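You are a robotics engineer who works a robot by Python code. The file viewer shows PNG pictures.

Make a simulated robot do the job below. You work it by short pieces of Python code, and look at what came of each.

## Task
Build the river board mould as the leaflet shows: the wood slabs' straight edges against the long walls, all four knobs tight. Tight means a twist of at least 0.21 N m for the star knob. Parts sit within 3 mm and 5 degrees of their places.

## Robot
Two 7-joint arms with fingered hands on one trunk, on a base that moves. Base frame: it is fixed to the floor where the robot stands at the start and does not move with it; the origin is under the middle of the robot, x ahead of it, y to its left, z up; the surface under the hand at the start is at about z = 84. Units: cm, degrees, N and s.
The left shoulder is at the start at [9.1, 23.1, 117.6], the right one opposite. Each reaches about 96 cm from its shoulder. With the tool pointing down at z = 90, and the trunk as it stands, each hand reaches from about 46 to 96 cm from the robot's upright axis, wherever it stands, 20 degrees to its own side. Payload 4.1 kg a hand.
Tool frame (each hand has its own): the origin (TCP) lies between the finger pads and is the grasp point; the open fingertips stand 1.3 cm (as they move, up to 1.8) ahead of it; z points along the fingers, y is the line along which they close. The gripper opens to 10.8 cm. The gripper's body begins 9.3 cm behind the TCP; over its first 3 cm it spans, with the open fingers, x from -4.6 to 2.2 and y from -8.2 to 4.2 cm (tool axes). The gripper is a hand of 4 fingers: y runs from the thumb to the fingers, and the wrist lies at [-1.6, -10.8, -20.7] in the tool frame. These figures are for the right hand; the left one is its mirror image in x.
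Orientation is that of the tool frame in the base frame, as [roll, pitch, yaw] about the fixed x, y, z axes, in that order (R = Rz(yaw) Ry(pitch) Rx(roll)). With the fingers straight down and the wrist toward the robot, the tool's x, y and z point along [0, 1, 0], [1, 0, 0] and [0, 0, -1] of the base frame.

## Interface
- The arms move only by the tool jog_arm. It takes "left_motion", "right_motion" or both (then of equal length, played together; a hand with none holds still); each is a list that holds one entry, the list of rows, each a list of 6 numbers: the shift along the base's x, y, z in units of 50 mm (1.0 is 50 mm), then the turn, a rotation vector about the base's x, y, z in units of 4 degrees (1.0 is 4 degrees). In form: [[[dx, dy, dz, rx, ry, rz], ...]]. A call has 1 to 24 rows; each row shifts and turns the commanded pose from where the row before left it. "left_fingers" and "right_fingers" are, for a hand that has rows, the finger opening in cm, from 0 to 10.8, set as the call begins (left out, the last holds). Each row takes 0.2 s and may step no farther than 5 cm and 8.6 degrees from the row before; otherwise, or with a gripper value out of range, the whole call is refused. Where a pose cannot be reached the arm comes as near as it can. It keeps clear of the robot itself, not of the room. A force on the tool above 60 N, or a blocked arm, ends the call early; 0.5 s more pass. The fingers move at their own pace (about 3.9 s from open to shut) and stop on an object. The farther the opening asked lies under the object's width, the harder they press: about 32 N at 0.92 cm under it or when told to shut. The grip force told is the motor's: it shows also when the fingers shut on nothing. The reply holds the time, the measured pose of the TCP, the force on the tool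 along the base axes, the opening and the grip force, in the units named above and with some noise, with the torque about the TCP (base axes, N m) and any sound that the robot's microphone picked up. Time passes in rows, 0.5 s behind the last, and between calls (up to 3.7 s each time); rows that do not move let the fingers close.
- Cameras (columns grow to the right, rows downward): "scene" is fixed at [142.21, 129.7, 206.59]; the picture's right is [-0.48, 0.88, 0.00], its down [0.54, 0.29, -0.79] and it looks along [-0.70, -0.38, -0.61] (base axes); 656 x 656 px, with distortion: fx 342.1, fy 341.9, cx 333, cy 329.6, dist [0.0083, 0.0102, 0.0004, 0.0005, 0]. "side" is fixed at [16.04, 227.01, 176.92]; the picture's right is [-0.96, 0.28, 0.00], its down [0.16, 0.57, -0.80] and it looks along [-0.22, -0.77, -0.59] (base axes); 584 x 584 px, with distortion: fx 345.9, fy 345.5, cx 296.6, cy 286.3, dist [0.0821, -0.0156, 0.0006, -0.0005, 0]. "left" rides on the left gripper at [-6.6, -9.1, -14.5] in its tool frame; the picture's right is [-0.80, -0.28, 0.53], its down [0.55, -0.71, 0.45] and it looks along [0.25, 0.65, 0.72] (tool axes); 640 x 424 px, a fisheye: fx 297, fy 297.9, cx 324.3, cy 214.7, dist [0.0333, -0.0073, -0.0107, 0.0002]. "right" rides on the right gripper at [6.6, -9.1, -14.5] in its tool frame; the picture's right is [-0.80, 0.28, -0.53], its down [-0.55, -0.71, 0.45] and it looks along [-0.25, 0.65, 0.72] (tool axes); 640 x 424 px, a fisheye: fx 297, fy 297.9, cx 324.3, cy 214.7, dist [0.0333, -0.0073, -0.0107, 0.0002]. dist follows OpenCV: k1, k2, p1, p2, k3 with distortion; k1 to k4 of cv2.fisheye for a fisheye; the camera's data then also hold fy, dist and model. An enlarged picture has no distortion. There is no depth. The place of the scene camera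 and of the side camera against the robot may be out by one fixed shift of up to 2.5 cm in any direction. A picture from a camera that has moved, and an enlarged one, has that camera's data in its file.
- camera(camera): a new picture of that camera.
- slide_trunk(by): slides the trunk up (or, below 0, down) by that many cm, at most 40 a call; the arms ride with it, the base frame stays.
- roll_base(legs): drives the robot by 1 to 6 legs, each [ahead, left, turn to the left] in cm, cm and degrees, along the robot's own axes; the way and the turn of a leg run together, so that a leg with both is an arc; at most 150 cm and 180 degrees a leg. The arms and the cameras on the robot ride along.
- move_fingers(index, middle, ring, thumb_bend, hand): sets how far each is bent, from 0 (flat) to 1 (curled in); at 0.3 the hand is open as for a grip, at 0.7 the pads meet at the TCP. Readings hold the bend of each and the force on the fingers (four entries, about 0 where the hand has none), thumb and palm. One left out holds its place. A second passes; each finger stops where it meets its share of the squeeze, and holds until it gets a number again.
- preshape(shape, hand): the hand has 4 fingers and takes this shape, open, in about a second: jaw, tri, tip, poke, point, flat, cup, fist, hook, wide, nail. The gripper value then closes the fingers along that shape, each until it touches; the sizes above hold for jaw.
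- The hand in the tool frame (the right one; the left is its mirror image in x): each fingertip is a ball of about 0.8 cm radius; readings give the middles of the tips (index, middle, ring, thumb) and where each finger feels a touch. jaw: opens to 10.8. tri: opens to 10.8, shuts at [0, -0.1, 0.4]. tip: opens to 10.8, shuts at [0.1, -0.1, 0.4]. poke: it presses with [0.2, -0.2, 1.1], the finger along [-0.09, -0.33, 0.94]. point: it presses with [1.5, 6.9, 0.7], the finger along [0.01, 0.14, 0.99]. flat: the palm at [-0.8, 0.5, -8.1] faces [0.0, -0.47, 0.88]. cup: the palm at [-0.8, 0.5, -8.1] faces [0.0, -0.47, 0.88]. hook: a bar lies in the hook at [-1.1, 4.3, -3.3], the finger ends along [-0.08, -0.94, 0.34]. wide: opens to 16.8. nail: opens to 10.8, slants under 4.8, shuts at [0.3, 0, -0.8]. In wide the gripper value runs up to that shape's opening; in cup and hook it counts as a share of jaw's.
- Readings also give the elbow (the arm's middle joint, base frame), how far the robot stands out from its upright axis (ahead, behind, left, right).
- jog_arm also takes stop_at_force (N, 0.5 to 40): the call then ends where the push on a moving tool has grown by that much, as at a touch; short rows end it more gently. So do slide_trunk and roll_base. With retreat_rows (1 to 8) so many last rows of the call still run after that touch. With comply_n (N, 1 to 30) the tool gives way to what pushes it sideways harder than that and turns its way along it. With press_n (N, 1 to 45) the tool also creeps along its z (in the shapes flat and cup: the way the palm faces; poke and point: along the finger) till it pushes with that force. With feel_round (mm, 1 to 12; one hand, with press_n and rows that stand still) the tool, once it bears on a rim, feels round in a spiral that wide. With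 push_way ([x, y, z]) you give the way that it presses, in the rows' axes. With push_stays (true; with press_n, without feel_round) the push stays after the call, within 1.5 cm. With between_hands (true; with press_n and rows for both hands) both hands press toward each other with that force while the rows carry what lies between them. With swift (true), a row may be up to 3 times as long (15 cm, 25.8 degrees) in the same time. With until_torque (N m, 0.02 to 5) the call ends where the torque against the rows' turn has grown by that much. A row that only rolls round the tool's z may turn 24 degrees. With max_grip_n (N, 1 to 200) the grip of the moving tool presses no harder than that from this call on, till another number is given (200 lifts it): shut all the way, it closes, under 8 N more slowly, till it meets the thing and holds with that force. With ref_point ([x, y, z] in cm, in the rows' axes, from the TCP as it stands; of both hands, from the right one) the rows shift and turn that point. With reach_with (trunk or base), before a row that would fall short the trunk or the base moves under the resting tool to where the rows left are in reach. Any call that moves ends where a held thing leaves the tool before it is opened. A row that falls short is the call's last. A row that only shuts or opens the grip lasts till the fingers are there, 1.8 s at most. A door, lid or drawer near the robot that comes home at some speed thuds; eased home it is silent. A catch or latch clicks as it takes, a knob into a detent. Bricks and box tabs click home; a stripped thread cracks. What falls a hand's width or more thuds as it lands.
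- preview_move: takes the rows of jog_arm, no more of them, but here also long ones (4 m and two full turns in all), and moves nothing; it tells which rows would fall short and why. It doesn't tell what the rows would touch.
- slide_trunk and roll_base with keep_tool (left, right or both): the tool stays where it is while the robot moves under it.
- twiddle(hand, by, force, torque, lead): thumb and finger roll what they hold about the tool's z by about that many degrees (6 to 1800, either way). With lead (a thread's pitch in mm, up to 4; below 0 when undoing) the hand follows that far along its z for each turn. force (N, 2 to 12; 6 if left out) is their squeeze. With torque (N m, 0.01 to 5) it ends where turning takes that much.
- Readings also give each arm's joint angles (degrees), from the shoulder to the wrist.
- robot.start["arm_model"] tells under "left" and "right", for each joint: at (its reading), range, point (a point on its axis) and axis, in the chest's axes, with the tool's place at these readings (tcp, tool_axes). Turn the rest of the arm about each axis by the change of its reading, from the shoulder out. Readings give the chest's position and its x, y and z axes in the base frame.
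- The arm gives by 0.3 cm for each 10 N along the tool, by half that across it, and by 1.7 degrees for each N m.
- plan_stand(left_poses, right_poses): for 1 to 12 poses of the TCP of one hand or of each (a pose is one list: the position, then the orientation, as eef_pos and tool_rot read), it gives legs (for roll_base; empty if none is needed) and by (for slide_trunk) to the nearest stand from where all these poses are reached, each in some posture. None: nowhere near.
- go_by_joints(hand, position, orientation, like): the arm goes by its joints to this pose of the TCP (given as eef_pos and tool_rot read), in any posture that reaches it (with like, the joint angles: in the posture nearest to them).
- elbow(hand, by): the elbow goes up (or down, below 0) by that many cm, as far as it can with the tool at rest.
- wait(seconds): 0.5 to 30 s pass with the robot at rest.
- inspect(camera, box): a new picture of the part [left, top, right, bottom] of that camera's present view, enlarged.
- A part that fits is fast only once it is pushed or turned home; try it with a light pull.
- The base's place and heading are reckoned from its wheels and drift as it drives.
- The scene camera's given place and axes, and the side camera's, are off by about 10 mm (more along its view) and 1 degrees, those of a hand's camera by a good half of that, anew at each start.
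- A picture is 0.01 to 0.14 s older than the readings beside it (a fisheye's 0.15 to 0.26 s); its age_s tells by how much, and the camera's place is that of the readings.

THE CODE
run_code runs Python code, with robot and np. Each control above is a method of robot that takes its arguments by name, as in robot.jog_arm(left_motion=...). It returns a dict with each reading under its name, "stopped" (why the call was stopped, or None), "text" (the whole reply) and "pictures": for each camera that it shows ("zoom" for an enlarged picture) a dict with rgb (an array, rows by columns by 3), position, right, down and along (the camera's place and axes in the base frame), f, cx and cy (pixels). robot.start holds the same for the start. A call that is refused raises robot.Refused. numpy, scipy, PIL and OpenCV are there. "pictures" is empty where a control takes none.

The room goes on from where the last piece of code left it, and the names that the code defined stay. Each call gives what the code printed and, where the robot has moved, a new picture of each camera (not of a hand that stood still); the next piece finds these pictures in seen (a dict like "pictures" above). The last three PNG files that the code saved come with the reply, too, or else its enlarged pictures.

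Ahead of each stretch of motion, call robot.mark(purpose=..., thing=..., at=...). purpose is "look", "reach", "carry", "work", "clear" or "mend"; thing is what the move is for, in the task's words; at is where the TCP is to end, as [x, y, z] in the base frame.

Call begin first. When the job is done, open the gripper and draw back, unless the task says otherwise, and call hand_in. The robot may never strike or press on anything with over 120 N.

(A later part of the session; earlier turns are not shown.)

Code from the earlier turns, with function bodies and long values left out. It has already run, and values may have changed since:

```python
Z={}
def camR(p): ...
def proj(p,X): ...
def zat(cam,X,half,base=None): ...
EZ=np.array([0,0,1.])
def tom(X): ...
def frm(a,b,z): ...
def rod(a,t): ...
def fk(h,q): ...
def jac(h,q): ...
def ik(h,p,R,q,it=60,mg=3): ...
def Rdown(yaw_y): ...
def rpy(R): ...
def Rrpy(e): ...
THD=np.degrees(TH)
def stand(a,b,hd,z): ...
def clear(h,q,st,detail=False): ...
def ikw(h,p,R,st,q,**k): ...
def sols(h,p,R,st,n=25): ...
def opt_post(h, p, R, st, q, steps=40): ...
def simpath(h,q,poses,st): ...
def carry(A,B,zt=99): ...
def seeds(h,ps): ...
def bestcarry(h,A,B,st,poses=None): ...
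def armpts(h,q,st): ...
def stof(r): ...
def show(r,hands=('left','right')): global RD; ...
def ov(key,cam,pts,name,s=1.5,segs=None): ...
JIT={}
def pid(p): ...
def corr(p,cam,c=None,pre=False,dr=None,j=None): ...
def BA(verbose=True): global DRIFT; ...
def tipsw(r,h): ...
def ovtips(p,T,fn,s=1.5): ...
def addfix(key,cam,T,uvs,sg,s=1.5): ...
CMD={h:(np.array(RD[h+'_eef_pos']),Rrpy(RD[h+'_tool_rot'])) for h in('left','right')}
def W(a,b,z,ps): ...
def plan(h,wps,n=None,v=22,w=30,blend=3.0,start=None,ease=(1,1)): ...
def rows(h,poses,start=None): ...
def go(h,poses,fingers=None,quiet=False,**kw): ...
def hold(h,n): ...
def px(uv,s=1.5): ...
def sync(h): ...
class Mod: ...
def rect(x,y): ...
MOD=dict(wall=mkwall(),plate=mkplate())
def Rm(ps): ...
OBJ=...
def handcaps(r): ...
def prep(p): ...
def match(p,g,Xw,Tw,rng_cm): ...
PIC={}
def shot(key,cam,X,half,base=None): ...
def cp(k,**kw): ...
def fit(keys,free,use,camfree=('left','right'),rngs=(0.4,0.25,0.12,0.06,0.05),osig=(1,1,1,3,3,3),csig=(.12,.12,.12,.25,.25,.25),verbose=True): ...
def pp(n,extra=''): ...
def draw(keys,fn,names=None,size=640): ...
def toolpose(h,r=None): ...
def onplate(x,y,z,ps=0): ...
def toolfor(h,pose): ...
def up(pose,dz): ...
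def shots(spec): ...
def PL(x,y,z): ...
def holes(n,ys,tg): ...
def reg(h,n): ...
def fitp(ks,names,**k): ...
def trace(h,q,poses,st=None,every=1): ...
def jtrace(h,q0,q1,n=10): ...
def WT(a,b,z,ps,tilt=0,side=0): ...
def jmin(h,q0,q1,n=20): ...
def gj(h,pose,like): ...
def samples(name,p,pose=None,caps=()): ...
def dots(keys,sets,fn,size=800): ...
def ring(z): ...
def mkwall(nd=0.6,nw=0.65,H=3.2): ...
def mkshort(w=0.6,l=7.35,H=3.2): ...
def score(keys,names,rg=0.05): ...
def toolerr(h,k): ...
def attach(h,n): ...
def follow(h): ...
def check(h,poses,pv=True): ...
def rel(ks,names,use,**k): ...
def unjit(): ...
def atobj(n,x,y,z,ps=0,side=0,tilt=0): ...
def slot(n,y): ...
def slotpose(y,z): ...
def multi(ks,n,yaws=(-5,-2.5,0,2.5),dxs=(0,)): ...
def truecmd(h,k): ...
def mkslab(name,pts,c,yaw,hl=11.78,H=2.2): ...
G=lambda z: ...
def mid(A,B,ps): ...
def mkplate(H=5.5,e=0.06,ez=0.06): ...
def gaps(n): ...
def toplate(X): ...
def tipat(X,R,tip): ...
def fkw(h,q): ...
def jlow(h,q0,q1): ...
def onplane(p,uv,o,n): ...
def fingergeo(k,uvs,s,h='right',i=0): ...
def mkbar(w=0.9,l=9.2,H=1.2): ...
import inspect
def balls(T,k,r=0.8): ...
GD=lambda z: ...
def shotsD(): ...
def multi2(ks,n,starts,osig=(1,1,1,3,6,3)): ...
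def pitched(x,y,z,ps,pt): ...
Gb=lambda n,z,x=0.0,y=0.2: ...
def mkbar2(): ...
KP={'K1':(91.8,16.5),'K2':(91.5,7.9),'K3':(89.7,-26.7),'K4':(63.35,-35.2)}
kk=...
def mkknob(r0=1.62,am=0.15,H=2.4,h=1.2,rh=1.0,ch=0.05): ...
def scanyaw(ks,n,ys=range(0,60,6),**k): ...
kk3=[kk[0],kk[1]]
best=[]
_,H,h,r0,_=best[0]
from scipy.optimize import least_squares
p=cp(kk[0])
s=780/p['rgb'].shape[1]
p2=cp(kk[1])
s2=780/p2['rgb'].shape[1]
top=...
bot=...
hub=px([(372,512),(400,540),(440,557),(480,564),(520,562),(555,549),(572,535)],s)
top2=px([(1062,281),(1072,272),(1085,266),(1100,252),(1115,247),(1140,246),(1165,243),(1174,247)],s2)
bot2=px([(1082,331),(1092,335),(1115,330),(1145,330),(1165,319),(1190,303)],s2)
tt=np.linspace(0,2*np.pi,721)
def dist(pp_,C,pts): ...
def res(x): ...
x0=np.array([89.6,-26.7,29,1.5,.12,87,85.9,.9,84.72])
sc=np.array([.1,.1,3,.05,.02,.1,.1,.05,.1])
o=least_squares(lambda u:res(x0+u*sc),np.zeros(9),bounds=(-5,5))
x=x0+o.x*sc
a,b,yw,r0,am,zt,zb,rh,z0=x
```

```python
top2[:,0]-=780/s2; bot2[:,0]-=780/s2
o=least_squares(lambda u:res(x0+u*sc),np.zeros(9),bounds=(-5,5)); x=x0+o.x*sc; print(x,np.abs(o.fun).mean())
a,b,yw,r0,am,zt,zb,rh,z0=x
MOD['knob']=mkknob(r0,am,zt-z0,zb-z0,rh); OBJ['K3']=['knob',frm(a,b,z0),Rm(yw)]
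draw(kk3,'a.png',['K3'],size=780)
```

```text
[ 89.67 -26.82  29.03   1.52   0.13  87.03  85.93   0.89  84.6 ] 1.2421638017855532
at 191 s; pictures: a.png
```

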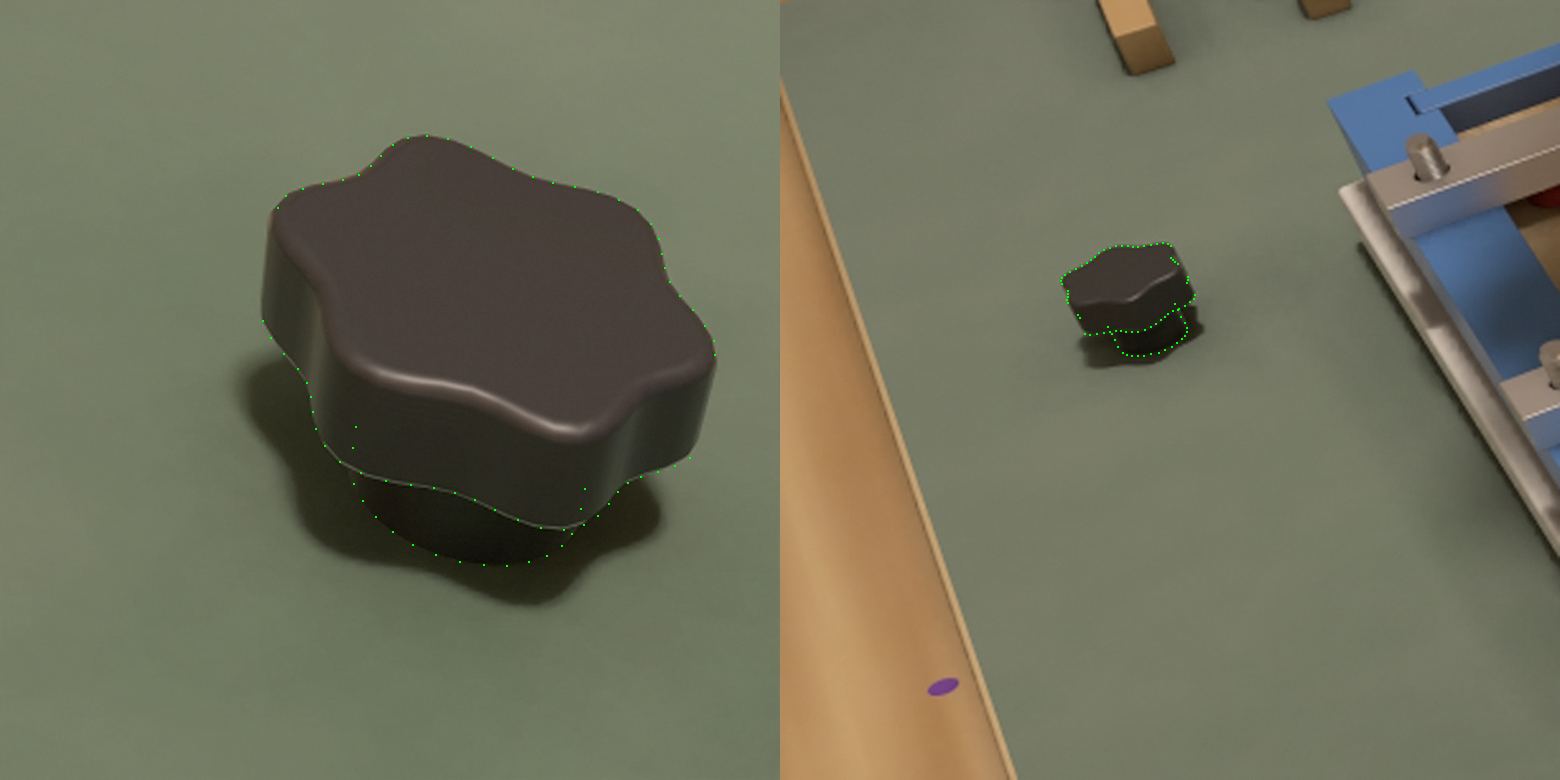

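```python
MOD['knob']=mkknob(1.51,0.125,2.36,1.26,0.89); unjit()
KO=(.5,.5,.03,.01,.01,10)
OBJ['K3'][1][2]=84.68
fit(kk3,['K3'],[],camfree=(),osig=KO,rngs=(.12,.05))
for n in('K1','K2','K4'): OBJ[n]=['knob',frm(*KP[n],84.68),Rm(0)]
k12=shots([('scene',frm(91.6,12,86),12)])
scanyaw(['ri325','ri320',kk[2]],'K4',osig=KO,rngs=(.3,.15,.08,.05))
scanyaw(k12+['ri262'],'K2',osig=KO,rngs=(.4,.2,.1,.05))
scanyaw(k12+['ri263'],'K1',osig=KO,rngs=(.4,.2,.1,.05))
draw(['ri325','ri320',kk[2]]+k12+['ri262','ri263'],'a.png',['K1','K2','K3','K4'],size=520)
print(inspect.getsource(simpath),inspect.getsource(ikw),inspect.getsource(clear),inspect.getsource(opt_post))
print([j['range'] for j in robot.start['arm_model']['right']['chain']] if 'chain' in robot.start['arm_model']['right'] else robot.start['arm_model']['right'])
```

```text
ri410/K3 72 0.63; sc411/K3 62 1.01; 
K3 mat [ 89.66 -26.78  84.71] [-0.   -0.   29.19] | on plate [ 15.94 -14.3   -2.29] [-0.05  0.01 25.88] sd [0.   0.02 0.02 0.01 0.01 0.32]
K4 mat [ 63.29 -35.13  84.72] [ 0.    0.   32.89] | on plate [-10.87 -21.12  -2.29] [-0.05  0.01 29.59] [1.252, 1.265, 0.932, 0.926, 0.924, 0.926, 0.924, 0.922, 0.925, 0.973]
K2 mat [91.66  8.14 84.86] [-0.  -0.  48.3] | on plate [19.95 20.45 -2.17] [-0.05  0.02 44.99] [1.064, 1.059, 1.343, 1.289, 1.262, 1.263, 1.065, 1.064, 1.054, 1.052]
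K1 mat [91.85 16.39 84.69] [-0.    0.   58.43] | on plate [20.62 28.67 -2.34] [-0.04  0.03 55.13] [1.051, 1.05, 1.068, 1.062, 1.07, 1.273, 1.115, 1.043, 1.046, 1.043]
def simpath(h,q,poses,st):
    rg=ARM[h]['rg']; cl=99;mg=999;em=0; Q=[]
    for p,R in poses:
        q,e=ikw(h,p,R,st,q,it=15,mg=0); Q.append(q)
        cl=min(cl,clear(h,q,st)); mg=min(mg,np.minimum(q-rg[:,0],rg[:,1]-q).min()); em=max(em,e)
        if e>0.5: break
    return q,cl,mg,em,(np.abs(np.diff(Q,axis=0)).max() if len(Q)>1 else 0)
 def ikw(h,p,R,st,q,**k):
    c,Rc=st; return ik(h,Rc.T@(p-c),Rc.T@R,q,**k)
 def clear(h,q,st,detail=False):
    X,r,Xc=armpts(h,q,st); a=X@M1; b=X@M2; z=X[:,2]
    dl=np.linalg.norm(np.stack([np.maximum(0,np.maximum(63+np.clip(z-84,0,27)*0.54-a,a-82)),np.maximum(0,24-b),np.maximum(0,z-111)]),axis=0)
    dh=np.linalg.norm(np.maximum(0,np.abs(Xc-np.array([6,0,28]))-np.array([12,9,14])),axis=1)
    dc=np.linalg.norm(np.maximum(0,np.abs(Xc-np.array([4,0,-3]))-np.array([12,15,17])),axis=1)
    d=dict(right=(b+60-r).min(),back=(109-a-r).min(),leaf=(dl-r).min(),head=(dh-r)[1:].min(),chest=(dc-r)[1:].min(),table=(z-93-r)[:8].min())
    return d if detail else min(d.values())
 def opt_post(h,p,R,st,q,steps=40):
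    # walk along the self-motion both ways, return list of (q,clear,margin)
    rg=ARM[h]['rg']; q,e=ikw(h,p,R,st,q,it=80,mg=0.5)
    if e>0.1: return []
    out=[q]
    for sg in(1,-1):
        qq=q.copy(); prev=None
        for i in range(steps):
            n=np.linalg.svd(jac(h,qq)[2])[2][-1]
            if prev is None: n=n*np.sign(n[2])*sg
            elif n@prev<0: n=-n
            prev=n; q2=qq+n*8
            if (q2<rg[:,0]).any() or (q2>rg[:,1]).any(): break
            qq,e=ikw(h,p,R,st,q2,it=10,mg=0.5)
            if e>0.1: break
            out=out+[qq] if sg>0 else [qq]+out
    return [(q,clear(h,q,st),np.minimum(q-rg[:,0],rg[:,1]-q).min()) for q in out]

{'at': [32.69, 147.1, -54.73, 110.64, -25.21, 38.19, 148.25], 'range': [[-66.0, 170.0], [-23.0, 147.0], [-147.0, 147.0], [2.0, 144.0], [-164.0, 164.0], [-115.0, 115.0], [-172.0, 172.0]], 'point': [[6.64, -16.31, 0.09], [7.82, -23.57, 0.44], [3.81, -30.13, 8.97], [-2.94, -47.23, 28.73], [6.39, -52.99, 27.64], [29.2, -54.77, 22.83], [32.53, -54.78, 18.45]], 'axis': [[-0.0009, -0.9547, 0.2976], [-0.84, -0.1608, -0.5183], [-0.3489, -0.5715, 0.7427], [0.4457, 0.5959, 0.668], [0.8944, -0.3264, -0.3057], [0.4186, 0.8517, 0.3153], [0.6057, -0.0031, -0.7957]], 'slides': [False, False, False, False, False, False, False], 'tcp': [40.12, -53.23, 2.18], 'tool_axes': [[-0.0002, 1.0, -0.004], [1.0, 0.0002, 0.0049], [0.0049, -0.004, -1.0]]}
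at 191 s; pictures: a.png
```

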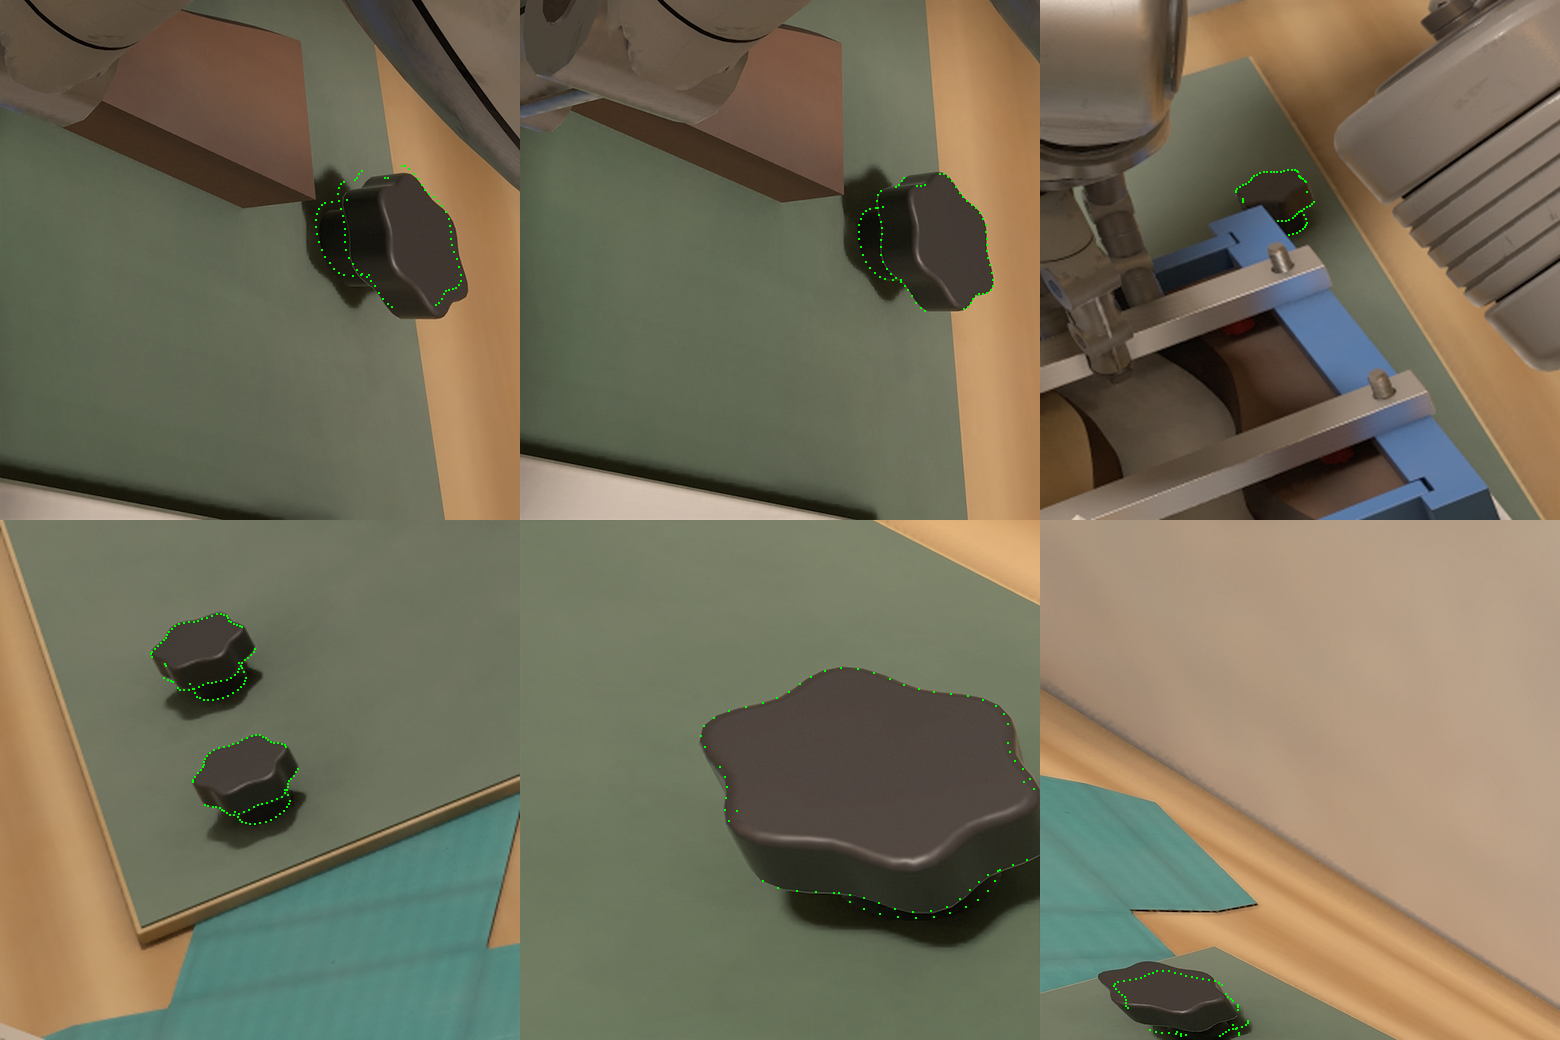

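```python
st=stof(RD); q0=np.array(RD['right_joint angles'])
STUD={'FR':(8,-6.5),'NR':(-8,-6.5),'FL':(8,6.5),'NL':(-8,6.5)}
def kpose(n,ps,z=2.2): m=tom(OBJ[n][1]); return W(m[0],m[1],84.7+z,ps)
def spose(s,ps,z=7.7): m=tom(PL(*STUD[s],z)); return W(m[0],m[1],m[2],ps)
def leg(h,q,A,B,zt=98):
    P=plan(h,[(np.r_[A[0][:2],zt],A[1]),(np.r_[B[0][:2],zt],B[1]),B],start=A)
    q,cl,mg,em,dq=simpath(h,q,P,st); return q,'cl %.1f mg %.0f e %.2f dq %.0f q %s'%(cl,mg,em,dq,q.round(0))
def seq(h,q,A,L):
    for nm,ps in L:
        B=kpose(nm,ps) if nm[0]=='K' else spose(nm,ps); q,t=leg(h,q,A,B); print('  ',nm,ps,t,{k:round(float(v),1) for k,v in clear(h,q,st,True).items() if v<10}); A=B
    print()
seq('right',q0,CMD['right'],[('K4',-57),('NR',-57),('K3',-61),('FR',-61),('K2',-42),('NL',-42),('K1',-32),('FL',-32)])
seq('right',q0,CMD['right'],[('K4',-57),('NR',-57),('K3',-61),('FR',-61),('K2',18),('NL',-20),('K1',28),('FL',0)])
seq('right',q0,CMD['right'],[('K4',-117),('NR',-117),('K3',-121),('FR',-121),('K2',-102),('NL',-102),('K1',-152),('FL',-152)])
ql=np.array(RD['left_joint angles'])
seq('left',ql,CMD['left'],[('K2',18),('FL',0),('K1',28),('NL',0)])
seq('left',ql,CMD['left'],[('K2',-42),('FL',-42),('K1',28),('NL',0)])
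```

```text
K4 -57 cl 6.7 mg 17 e 0.02 dq 7 q [  61.   77. -107.  110. -147.   65.  -44.] {'right': 8.5, 'table': 8.6}
   NR -57 cl 6.8 mg 17 e 0.01 dq 7 q [  72.   66. -101.  120. -135.   86.  -39.] {}
   K3 -61 cl 8.6 mg 23 e 0.02 dq 10 q [  68.   47.  -96.   57. -123.   61.  -73.] {'table': 8.6}
   FR -61 cl 8.8 mg 37 e 0.01 dq 9 q [  76.   55.  -98.   89. -125.   78.  -56.] {}
   K2 -42 cl 3.8 mg 34 e 0.01 dq 7 q [  75.   13.  -93.   41. -126.   68.  -77.] {'leaf': 3.8, 'chest': 9.0, 'table': 8.6}
   NL -42 cl 3.8 mg 21 e 0.01 dq 12 q [  77.   48. -103.  122. -135.   92.  -36.] {}
   K1 -32 cl -2.8 mg 21 e 0.01 dq 12 q [  75.    2.  -92.   29. -126.   63.  -87.] {'leaf': -2.8, 'chest': 6.9, 'table': 8.6}
   FL -32 cl -2.8 mg 26 e 0.01 dq 11 q [  80.   47. -100.   96. -132.   72.  -64.] {}

   K4 -57 cl 6.7 mg 17 e 0.02 dq 7 q [  61.   77. -107.  110. -147.   65.  -44.] {'right': 8.5, 'table': 8.6}
   NR -57 cl 6.8 mg 17 e 0.01 dq 7 q [  72.   66. -101.  120. -135.   86.  -39.] {}
   K3 -61 cl 8.6 mg 23 e 0.02 dq 10 q [  68.   47.  -96.   57. -123.   61.  -73.] {'table': 8.6}
   FR -61 cl 8.8 mg 37 e 0.01 dq 9 q [  76.   55.  -98.   89. -125.   78.  -56.] {}
   K2 18 cl 8.6 mg 35 e 0.02 dq 9 q [  74.   28.  -99.   56. -116.   29. -130.] {'leaf': 9.5, 'table': 8.6}
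   NL -20 cl 8.8 mg 15 e 0.02 dq 14 q [  73.   55. -100.  128. -147.   84.  -56.] {}
   K1 28 cl 3.3 mg 15 e 0.02 dq 18 q [  73.   18.  -98.   44. -101.   26. -152.] {'leaf': 3.3, 'table': 8.6}
   FL 0 cl 3.3 mg 20 e 0.01 dq 14 q [  80.   54. -103.  100. -139.   49.  -88.] {}

   K4 -117 cl 8.6 mg 21 e 0.02 dq 4 q [  58.   69.  -97.   90. -111.   83.  -19.] {'table': 8.6}
   NR -117 cl 8.8 mg 16 e 0.01 dq 6 q [  68.   59.  -93.   98. -103.   98.   -5.] {}
   K3 -121 cl 5.8 mg 0 e 0.51 dq 16 q [  67.   23.  -88.    2. -106.   85.  -60.] {'back': 6.4, 'table': 9.8}
   FR -121 cl 6.6 mg 0 e 0.72 dq 0 q [  67.   22.  -84.    2. -110.   85.  -60.] {'back': 6.6, 'table': 9.1}
   K2 -102 cl 6.6 mg 0 e 0.70 dq 19 q [  83.   -1.  -77.    2. -119.   97.  -56.] {'back': 7.2, 'leaf': 7.9, 'chest': 6.6}
   NL -102 cl 3.9 mg 0 e 7.57 dq 0 q [  89.  -14.  -30.    2. -164.   67.  -58.] {'leaf': 3.9, 'chest': 4.9}
   K1 -152 cl 6.2 mg 0 e 2.59 dq 29 q [  83.   -2. -128.    2.  -49.  106.  -18.] {'leaf': 6.5, 'chest': 6.5}
   FL -152 cl 3.5 mg 0 e 21.56 dq 0 q [ 102.    9. -147.   64.   -4.   70.   -2.] {'leaf': 3.5, 'chest': 8.2}

   K2 18 cl 4.3 mg 7 e 0.02 dq 14 q [  75.    2.  -91.   33. -128.   55.  -98.] {'leaf': 4.3, 'chest': 7.0, 'table': 8.6}
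   FL 0 cl 4.4 mg 23 e 0.01 dq 8 q [  85.   -0.  -92.   56. -128.   64.  -93.] {'chest': 6.9}
   K1 28 cl 1.2 mg 23 e 0.02 dq 5 q [  75.   12.  -93.   43. -129.   60.  -88.] {'leaf': 1.2, 'chest': 9.0, 'table': 8.6}
   NL 0 cl 1.3 mg 21 e 0.01 dq 6 q [  88.   -2.  -95.   83. -132.   80.  -69.] {'chest': 6.7}

   K2 -42 cl 3.6 mg 0 e 1.17 dq 34 q [  79.   22.  -95.   52.  -90.   29. -172.] {'leaf': 3.6}
   FL -42 cl -2.9 mg 0 e 2.09 dq 0 q [  74.   15. -101.   43.  -90.   21. -172.] {'leaf': -2.9, 'chest': 9.7, 'table': 8.7}
   K1 28 cl 2.6 mg 30 e 0.02 dq 10 q [  82.    9. -113.   41. -111.   52.  -84.] {'leaf': 2.6, 'chest': 8.6, 'table': 8.6}
   NL 0 cl 2.7 mg 16 e 0.02 dq 6 q [ 102.   -7. -108.   81. -119.   66.  -59.] {'head': 9.3, 'chest': 5.6}
at 191 s; pictures: none, as the robot has not moved
```

```python
A=CMD['right']
robot.mark(purpose='clear',thing='second aluminium bar',at=up(A,6)[0].round(1).tolist())
A1=up(A,0.08); P=[A1]*4+plan('right',[up(A,6)],start=A1,v=16)
r=go('right',P,fingers=4.2)
G=lambda z: kpose('K4',-57,z)
robot.mark(purpose='reach',thing='star knob',at=G(2.2)[0].round(1).tolist())
r=robot.preshape(shape='tip',hand='right'); show(r,('right',)); print(r['text'])
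P=plan('right',[G(11.5),G(5.2)],v=20,blend=2)
if check('right',P):
    r=go('right',P,fingers=4.6)
    def shotsK(n):
        t=OBJ[n][1]
        return shots([('right',t+EZ*2,45),('right',t+EZ*3,110),('scene',t+EZ*3,10)])
    ks=shotsK('K4')
    i=pid(Z[ks[0]]); JIT[i]=np.array([0.0,0.1,-0.25,-0.2,0.1,0.1])
    draw(ks,'a.png',size=640)
```

```text
t 194.1 stopped None
  * right joints allow a turn about the tool's z of : [230.0, -170.0]
  right mat [ 73.32 -20.19  97.03] psi -85.58 zdir [ 2.82 -1.38] F [ 0.48 -0.12 -0.2 ] T [-0.01 -0.01 -0.02] open 4.2 grip 0.1 [0.1, 0.0, 0.1, 0.0, 0.0, 0.0]
    tips [[0.78, 2.88, 0.39], [-0.99, 2.85, 0.43], [-2.68, 2.89, -0.08], [-0.19, -2.94, 0.27]] q [74.3, 58.3, -94.9, 99.9, -118.2, 94.2, -28.9] {'right': 18.2, 'back': 27.8, 'leaf': 28.4, 'head': 25.9, 'chest': 17.9, 'table': 18.5}
    cmd [ 73.64 -20.04  97.14]
t 195.0 stopped None
  right mat [ 73.33 -20.21  97.02] psi -85.58 zdir [ 2.82 -1.38] F [0.2 0.3 0.3] T [-0.    0.03 -0.01] open 9.85 grip 0.2 [0.0, 0.1, 0.0, 0.0, 0.1, 0.0]
    tips [[0.09, 6.18, 0.38], [-0.97, -0.3, -4.71], [-2.61, -0.94, -5.44], [-0.74, -6.04, 0.11]] q [74.3, 58.3, -94.9, 99.9, -118.2, 94.2, -28.9] {'right': 18.2, 'back': 27.8, 'leaf': 28.4, 'head': 25.9, 'chest': 17.9, 'table': 18.5}
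t: 195.0
left_eef_pos: [56.27, -5.2, 94.46]
left_tool_rot: [179.9, 0.4, 39.2]
left_contact_force: [-0.1, 0.1, 0.5]
left_wrist_torque: [0.03, -0.03, -0.04]
left_opening: 4.39
left_grasp_force: 0.1
left_shape: jaw
left_bend: [0.53, 0.54, 0.53, 0.54]
left_finger forces: [0.1, 0.0, 0.0, 0.0, 0.0, 0.0]
left_fingertips: [[-0.95, 3.01, 0.45], [1.01, 3.02, 0.37], [2.67, 3.1, 0.05], [0.32, -3.09, 0.26]]
left_joint angles: [78.3, 34.6, -105.4, 136.0, -159.1, 76.3, -75.6]
left_elbow: [75.55, 20.04, 131.5]
right_eef_pos: [59.85, -46.94, 97.02]
right_tool_rot: [178.4, -2.7, -18.2]
right_contact_force: [0.3, 0.2, 0.3]
right_wrist_torque: [0.01, 0.03, -0.01]
right_opening: 9.85
right_grasp_force: 0.2
right_shape: tip
right_bend: [0.32, 0.91, 0.92, 0.32]
right_finger forces: [0.0, 0.1, 0.0, 0.0, 0.1, 0.0]
right_fingertips: [[0.09, 6.18, 0.38], [-0.97, -0.3, -4.71], [-2.61, -0.94, -5.44], [-0.74, -6.04, 0.11]]
right_joint angles: [74.3, 58.3, -94.9, 99.9, -118.2, 94.2, -28.9]
right_elbow: [39.89, -54.3, 135.59]
trunk travel left (down, up): [-86.1, 7.9]
robot x, y, heading: [20.34, 4.42, -20.6]
stands out: [62.5, 28.9, 42.1, 56.2]
chest position: [21.12, 4.0, 135.26]
chest axes: [[0.9354, -0.3535, -0.0041], [0.3535, 0.9354, 0.0008], [0.0036, -0.0022, 1.0]]
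n 10 max step 3.67 cm 5.75 deg sim q [  64.   80. -106.  113. -145.   67.  -46.] clear 7.0 margin 19 err 0.02 dq 6
t 198.3 stopped None
  * right joints allow a turn about the tool's z of : [360.0, -130.0]
  right mat [ 63.14 -35.39  89.96] psi -56.80 zdir [ 0.36 -0.  ] F [ 0.69 -0.36 -0.8 ] T [-0.02 -0.01  0.01] open 4.55 grip 0.1 [0.1, 0.0, 0.0, 0.0, 0.1, 0.1]
    tips [[0.0, 3.14, 0.35], [-1.0, -0.36, -5.08], [-2.65, -0.78, -6.04], [-0.34, -3.07, 0.34]] q [64.1, 80.9, -106.5, 114.3, -146.2, 66.9, -45.7] {'right': 7.5, 'back': 42.1, 'leaf': 46.1, 'head': 29.8, 'chest': 21.7, 'table': 11.9}
    cmd [ 63.29 -35.13  89.9 ]
at 198 s; pictures: scene, right, side, a.png
```

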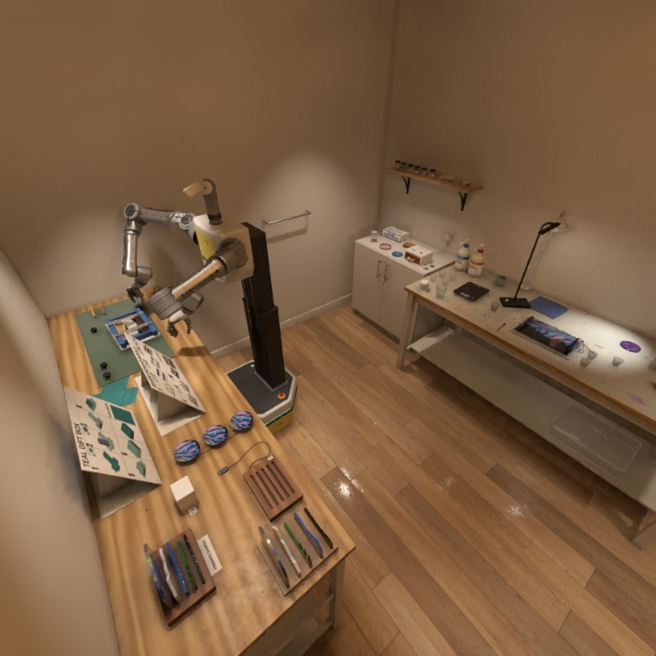

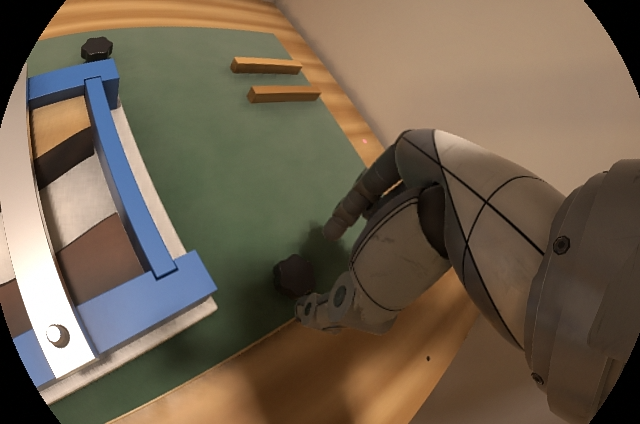

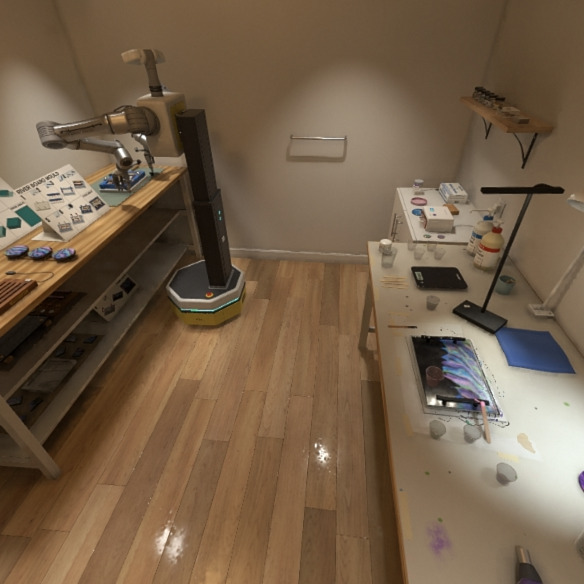

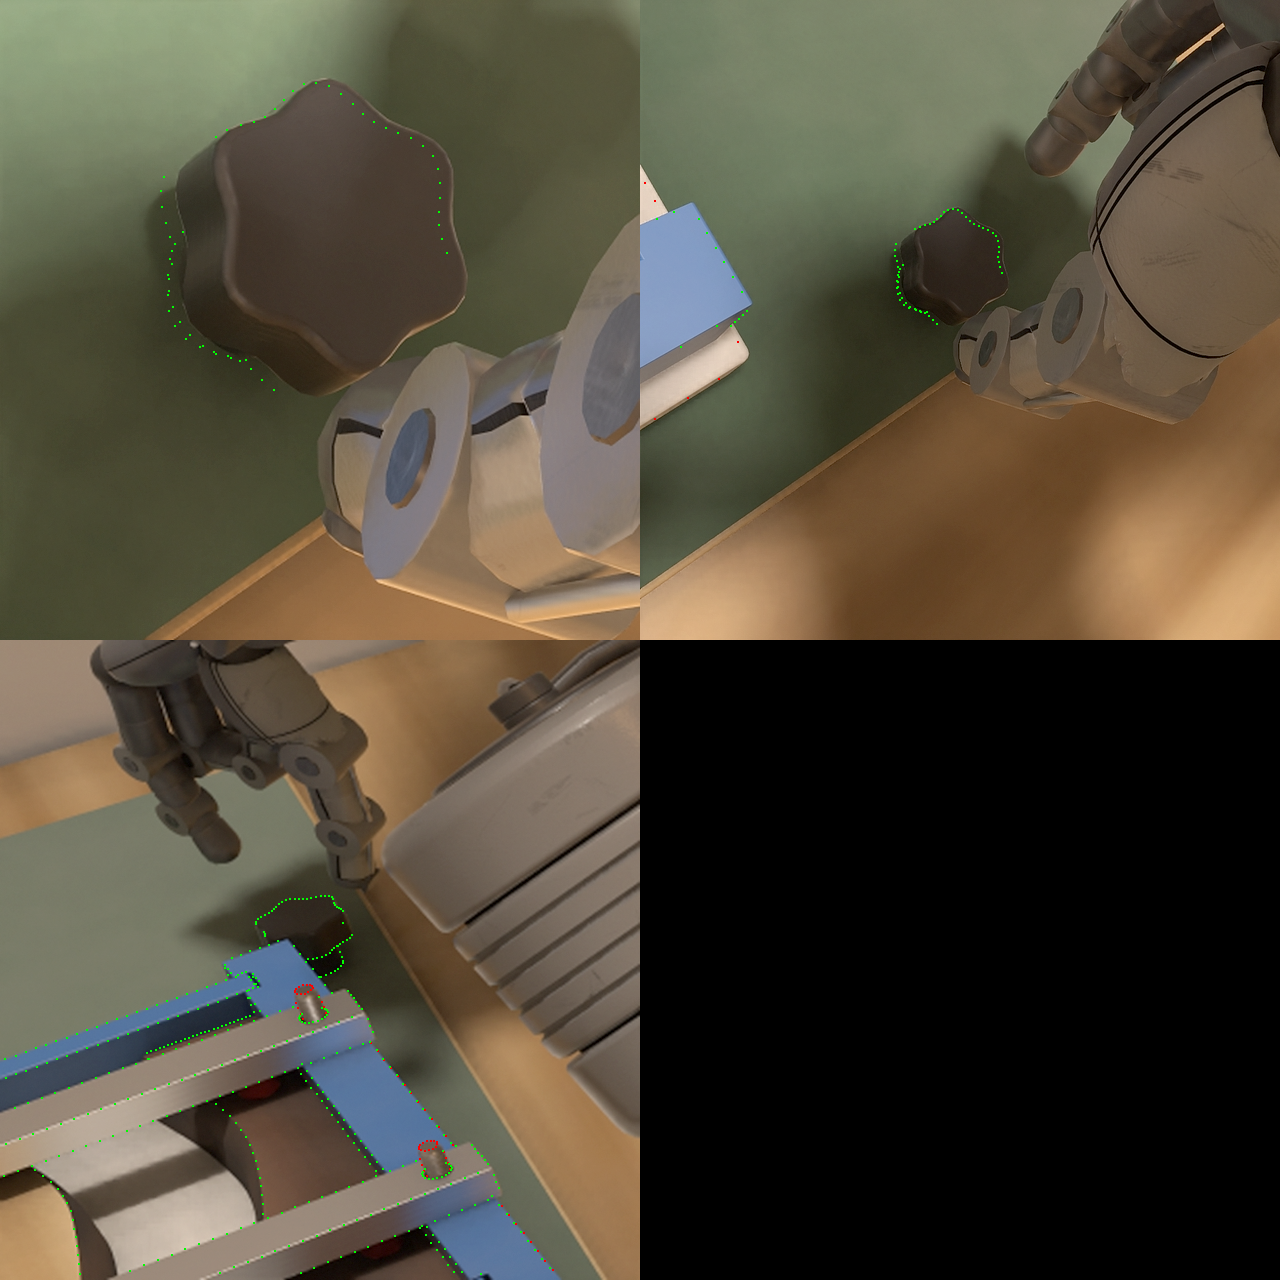

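```python
ks+=shots([('right',PL(-6,-11,3),90),('right',PL(5,-12,3),60)])
ALL=['A','B','SF','SN','L','D','b2','b1']
fit(ks,['K4'],['plate']+ALL,camfree=('right',),csig=(.3,.3,.3,.4,.4,.4),osig=(.3,.3,.03,.01,.01,5),rngs=(.25,.12,.06,.05))
def intool(k,X,h='right'):
    a=cp(k); b=cp(k,j=np.zeros(6)); p,R=toolpose(h,PIC[k][1]); return (b['position']+camR(b)@(camR(a).T@(X-a['position']))-p)@R
def intoolR(k,Ro,h='right'):
    a=cp(k); b=cp(k,j=np.zeros(6)); p,R=toolpose(h,PIC[k][1]); return R.T@camR(b)@camR(a).T@Ro
print(intool(ks[0],OBJ['K4'][1]+EZ*1.8),intoolR(ks[0],OBJ['K4'][2]))
e=toolerr('right',ks[0]); print(tom(e[0]),tom(e[1]))
T=tipsw(RD,'right')
kt=shots([('right',T[0],22),('right',T[3],26),('scene',T[[0,3]].mean(0),5)])
i=pid(Z[kt[0]]); J=JIT.pop(i)
for j,k in enumerate(kt): dots([k],[balls(T[[0,3]],k,0.68)],'t%d.png'%j,size=700)
JIT[i]=J
```

```text
ri416/K4 54 0.70; ri417/K4 55 0.38; ri417/plate 6 0.77; ri417/A 15 2.01; sc418/K4 53 0.68; sc418/plate 62 0.37; sc418/A 80 0.83; sc418/SF 52 0.26; sc418/L 14 0.79; sc418/D 64 0.70; sc418/b2 83 0.77; sc418/b1 97 0.53; ri419/plate 55 0.63; ri419/A 31 0.59; ri419/SF 67 1.16; ri419/D 8 1.76; ri419/b1 87 0.51; ri420/plate 33 0.33; ri420/B 50 0.39; ri420/SF 51 1.03; ri420/L 34 0.11; ri420/b1 60 0.67; 
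K4 mat [ 63.26 -35.19  84.7 ] [ 0.    0.   33.01] | on plate [-10.9  -21.17  -2.3 ] [-0.05  0.01 29.7 ] sd [0.01 0.02 0.02 0.01 0.01 0.4 ]
cam [-0.01  0.12 -0.27 -0.26 -0.2  -0.08]
[0.18 0.26 3.54] [[ 1.    0.    0.01]
 [ 0.   -1.   -0.  ]
 [ 0.01  0.   -1.  ]]
[-0.18  0.3   0.08] [0.29 0.17 0.02]
at 198 s; pictures: t0.png, t1.png, t2.png
```

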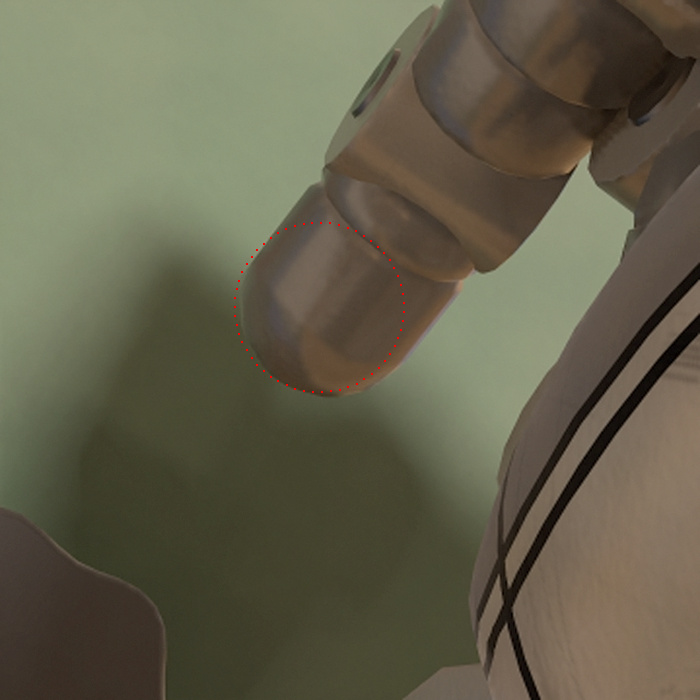

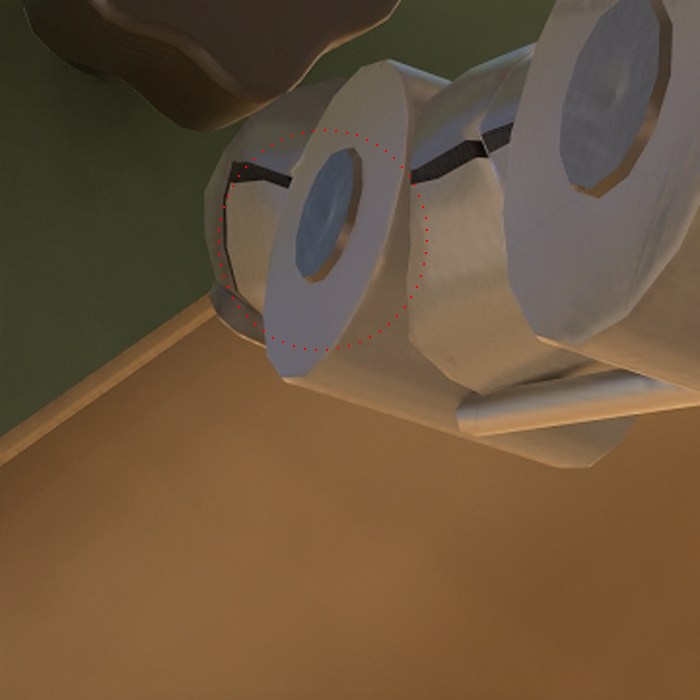

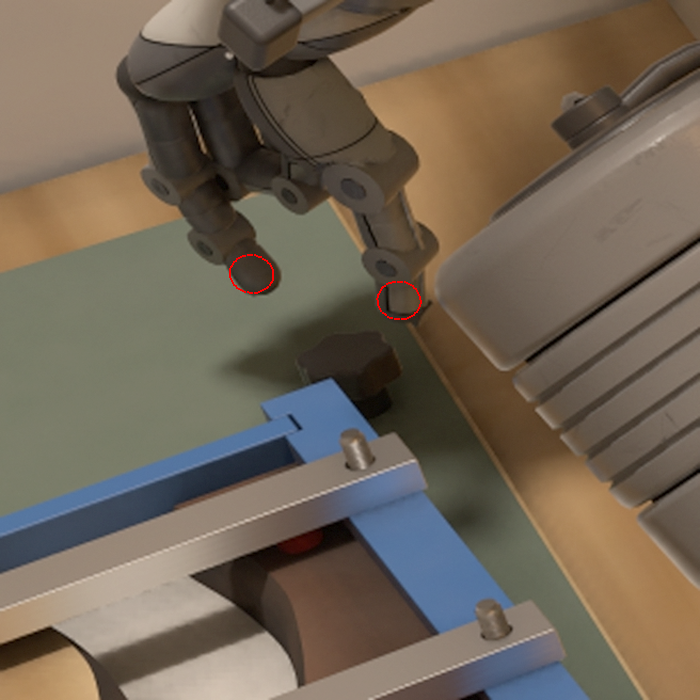

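```python
A=CMD['right']; d=A[1]@np.array([0.24,0.05,0])
P=plan('right',[(A[0]+d-EZ*1.4,A[1]),(A[0]+d-EZ*3.02,A[1])],v=5,blend=0.4)
r=go('right',P,stop_at_force=2.5)
def knobfit(n,j0=(0,0.12,-0.27,-0.2,-0.1,0),osig=(.3,.3,.03,.01,.01,5),extra=(),camfree=('right',),csig=(.3,.3,.3,.4,.4,.4)):
    t=OBJ[n][1]; ks=shots([('right',t+EZ*1.8,50),('scene',t+EZ*2,6)]+list(extra))
    JIT[pid(Z[ks[0]])]=np.array(j0,float)
    fit(ks,[n],['plate']+ALL,camfree=camfree,csig=csig,osig=osig,rngs=(.3,.15,.08,.05))
    print('head in tool',intool(ks[0],OBJ[n][1]+OBJ[n][2][:,2]*1.8),'axis',np.degrees(intoolR(ks[0],OBJ[n][2])[:2,2]))
    return ks
ks=knobfit('K4',extra=[('right',PL(-6,-11,3),90),('right',PL(5,-12,3),60)],osig=(.03,.03,.02,.01,.01,2))
c=intool(ks[0],OBJ['K4'][1]+EZ*1.8)
if not r['stopped'] and abs(c[0]+0.1)<0.2:
    r=go('right',hold('right',1),fingers=0,max_grip_n=10)
    ks=knobfit('K4',extra=[('right',PL(-6,-11,3),90),('right',PL(5,-12,3),60)],osig=(.3,.3,.05,3,3,5))
draw(ks,'a.png',size=640)
```

```text
t 200.3 stopped None
  * right joints allow a turn about the tool's z of : [360.0, -140.0]
  right mat [ 63.32 -35.21  86.83] psi -57.10 zdir [0.31 0.08] F [-0.33  1.05  0.1 ] T [ 0.02 -0.02 -0.01] open 4.55 grip 0.1 [0.1, 0.0, 0.1, 0.0, 0.0, 0.0]
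    tips [[0.0, 3.14, 0.35], [-1.0, -0.36, -5.08], [-2.65, -0.78, -6.04], [-0.34, -3.07, 0.34]] q [60.9, 77.0, -106.2, 110.5, -148.4, 66.0, -43.5] {'right': 8.3, 'back': 41.8, 'leaf': 45.4, 'head': 30.0, 'chest': 21.4, 'table': 8.7}
    cmd [ 63.51 -35.05  86.88]
ri424/K4 44 1.19; sc425/K4 38 0.38; sc425/plate 69 0.39; sc425/A 98 0.94; sc425/SF 48 0.28; sc425/SN 13 1.61; sc425/L 15 0.79; sc425/D 68 0.78; sc425/b2 98 0.79; sc425/b1 93 0.62; ri426/plate 48 0.47; ri426/A 25 1.33; ri426/SF 59 0.94; ri426/D 8 0.44; ri426/b1 60 0.54; ri427/plate 12 0.05; ri427/B 48 0.34; ri427/SF 34 1.01; ri427/L 34 0.32; ri427/b1 33 0.26; 
K4 mat [ 63.28 -35.18  84.68] [ 0.    0.   32.96] | on plate [-10.87 -21.16  -2.32] [-0.05  0.01 29.65] sd [0.01 0.02 0.01 0.01 0.01 0.56]
cam [-0.1   0.14 -0.3  -0.11 -0.02  0.09]
head in tool [-0.08  0.31  0.43] axis [0.34 0.02]
t 202.2 stopped None
  * left_mean force : [0.0, 0.03, -0.03]
  * right_mean force : [0.11, -0.15, -0.03]
  * right_touch : [[0.02, 1.61, 0.37], None, None, [-0.09, -1.35, 0.24]]
  * right joints allow a turn about the tool's z of : [360.0, -140.0]
  right mat [ 63.33 -35.2   86.84] psi -56.80 zdir [ 0.36 -0.  ] F [ 0.67 -0.05 -1.4 ] T [0.01 0.   0.03] open 2.61 grip 9.6 [8.4, 0.0, 0.1, 0.1, 8.3, 0.0]
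    tips [[0.11, 2.09, 0.4], [-1.03, -0.44, -5.71], [-2.74, -0.84, -6.61], [-0.08, -2.01, 0.24]] q [60.9, 77.1, -106.2, 110.6, -148.4, 66.0, -43.5] {'right': 8.3, 'back': 41.9, 'leaf': 45.4, 'head': 30.0, 'chest': 21.4, 'table': 8.8}
    cmd [ 63.51 -35.05  86.88]
ri428/K4 33 0.43; sc429/K4 28 0.41; sc429/plate 68 0.35; sc429/A 97 0.90; sc429/SF 48 0.25; sc429/SN 13 1.63; sc429/L 15 0.75; sc429/D 68 0.74; sc429/b2 98 0.76; sc429/b1 91 0.63; ri430/plate 41 0.85; ri430/A 25 0.60; ri430/SF 58 1.50; ri430/D 8 1.47; ri430/b1 62 1.85; ri431/plate 12 0.53; ri431/B 48 0.51; ri431/SF 36 1.05; ri431/L 34 0.13; ri431/b1 37 0.65; 
K4 mat [ 63.22 -35.32  84.66] [ 0.13  4.06 31.73] | on plate [-10.95 -21.3   -2.34] [ 0.08  4.07 28.42] sd [0.03 0.05 0.04 0.81 0.58 0.55]
cam [-0.04  0.21 -0.14 -0.08 -0.42  0.16]
head in tool [-0.1   0.36  0.28] axis [4.73 0.18]
at 202 s; pictures: scene, right, side, a.png
```

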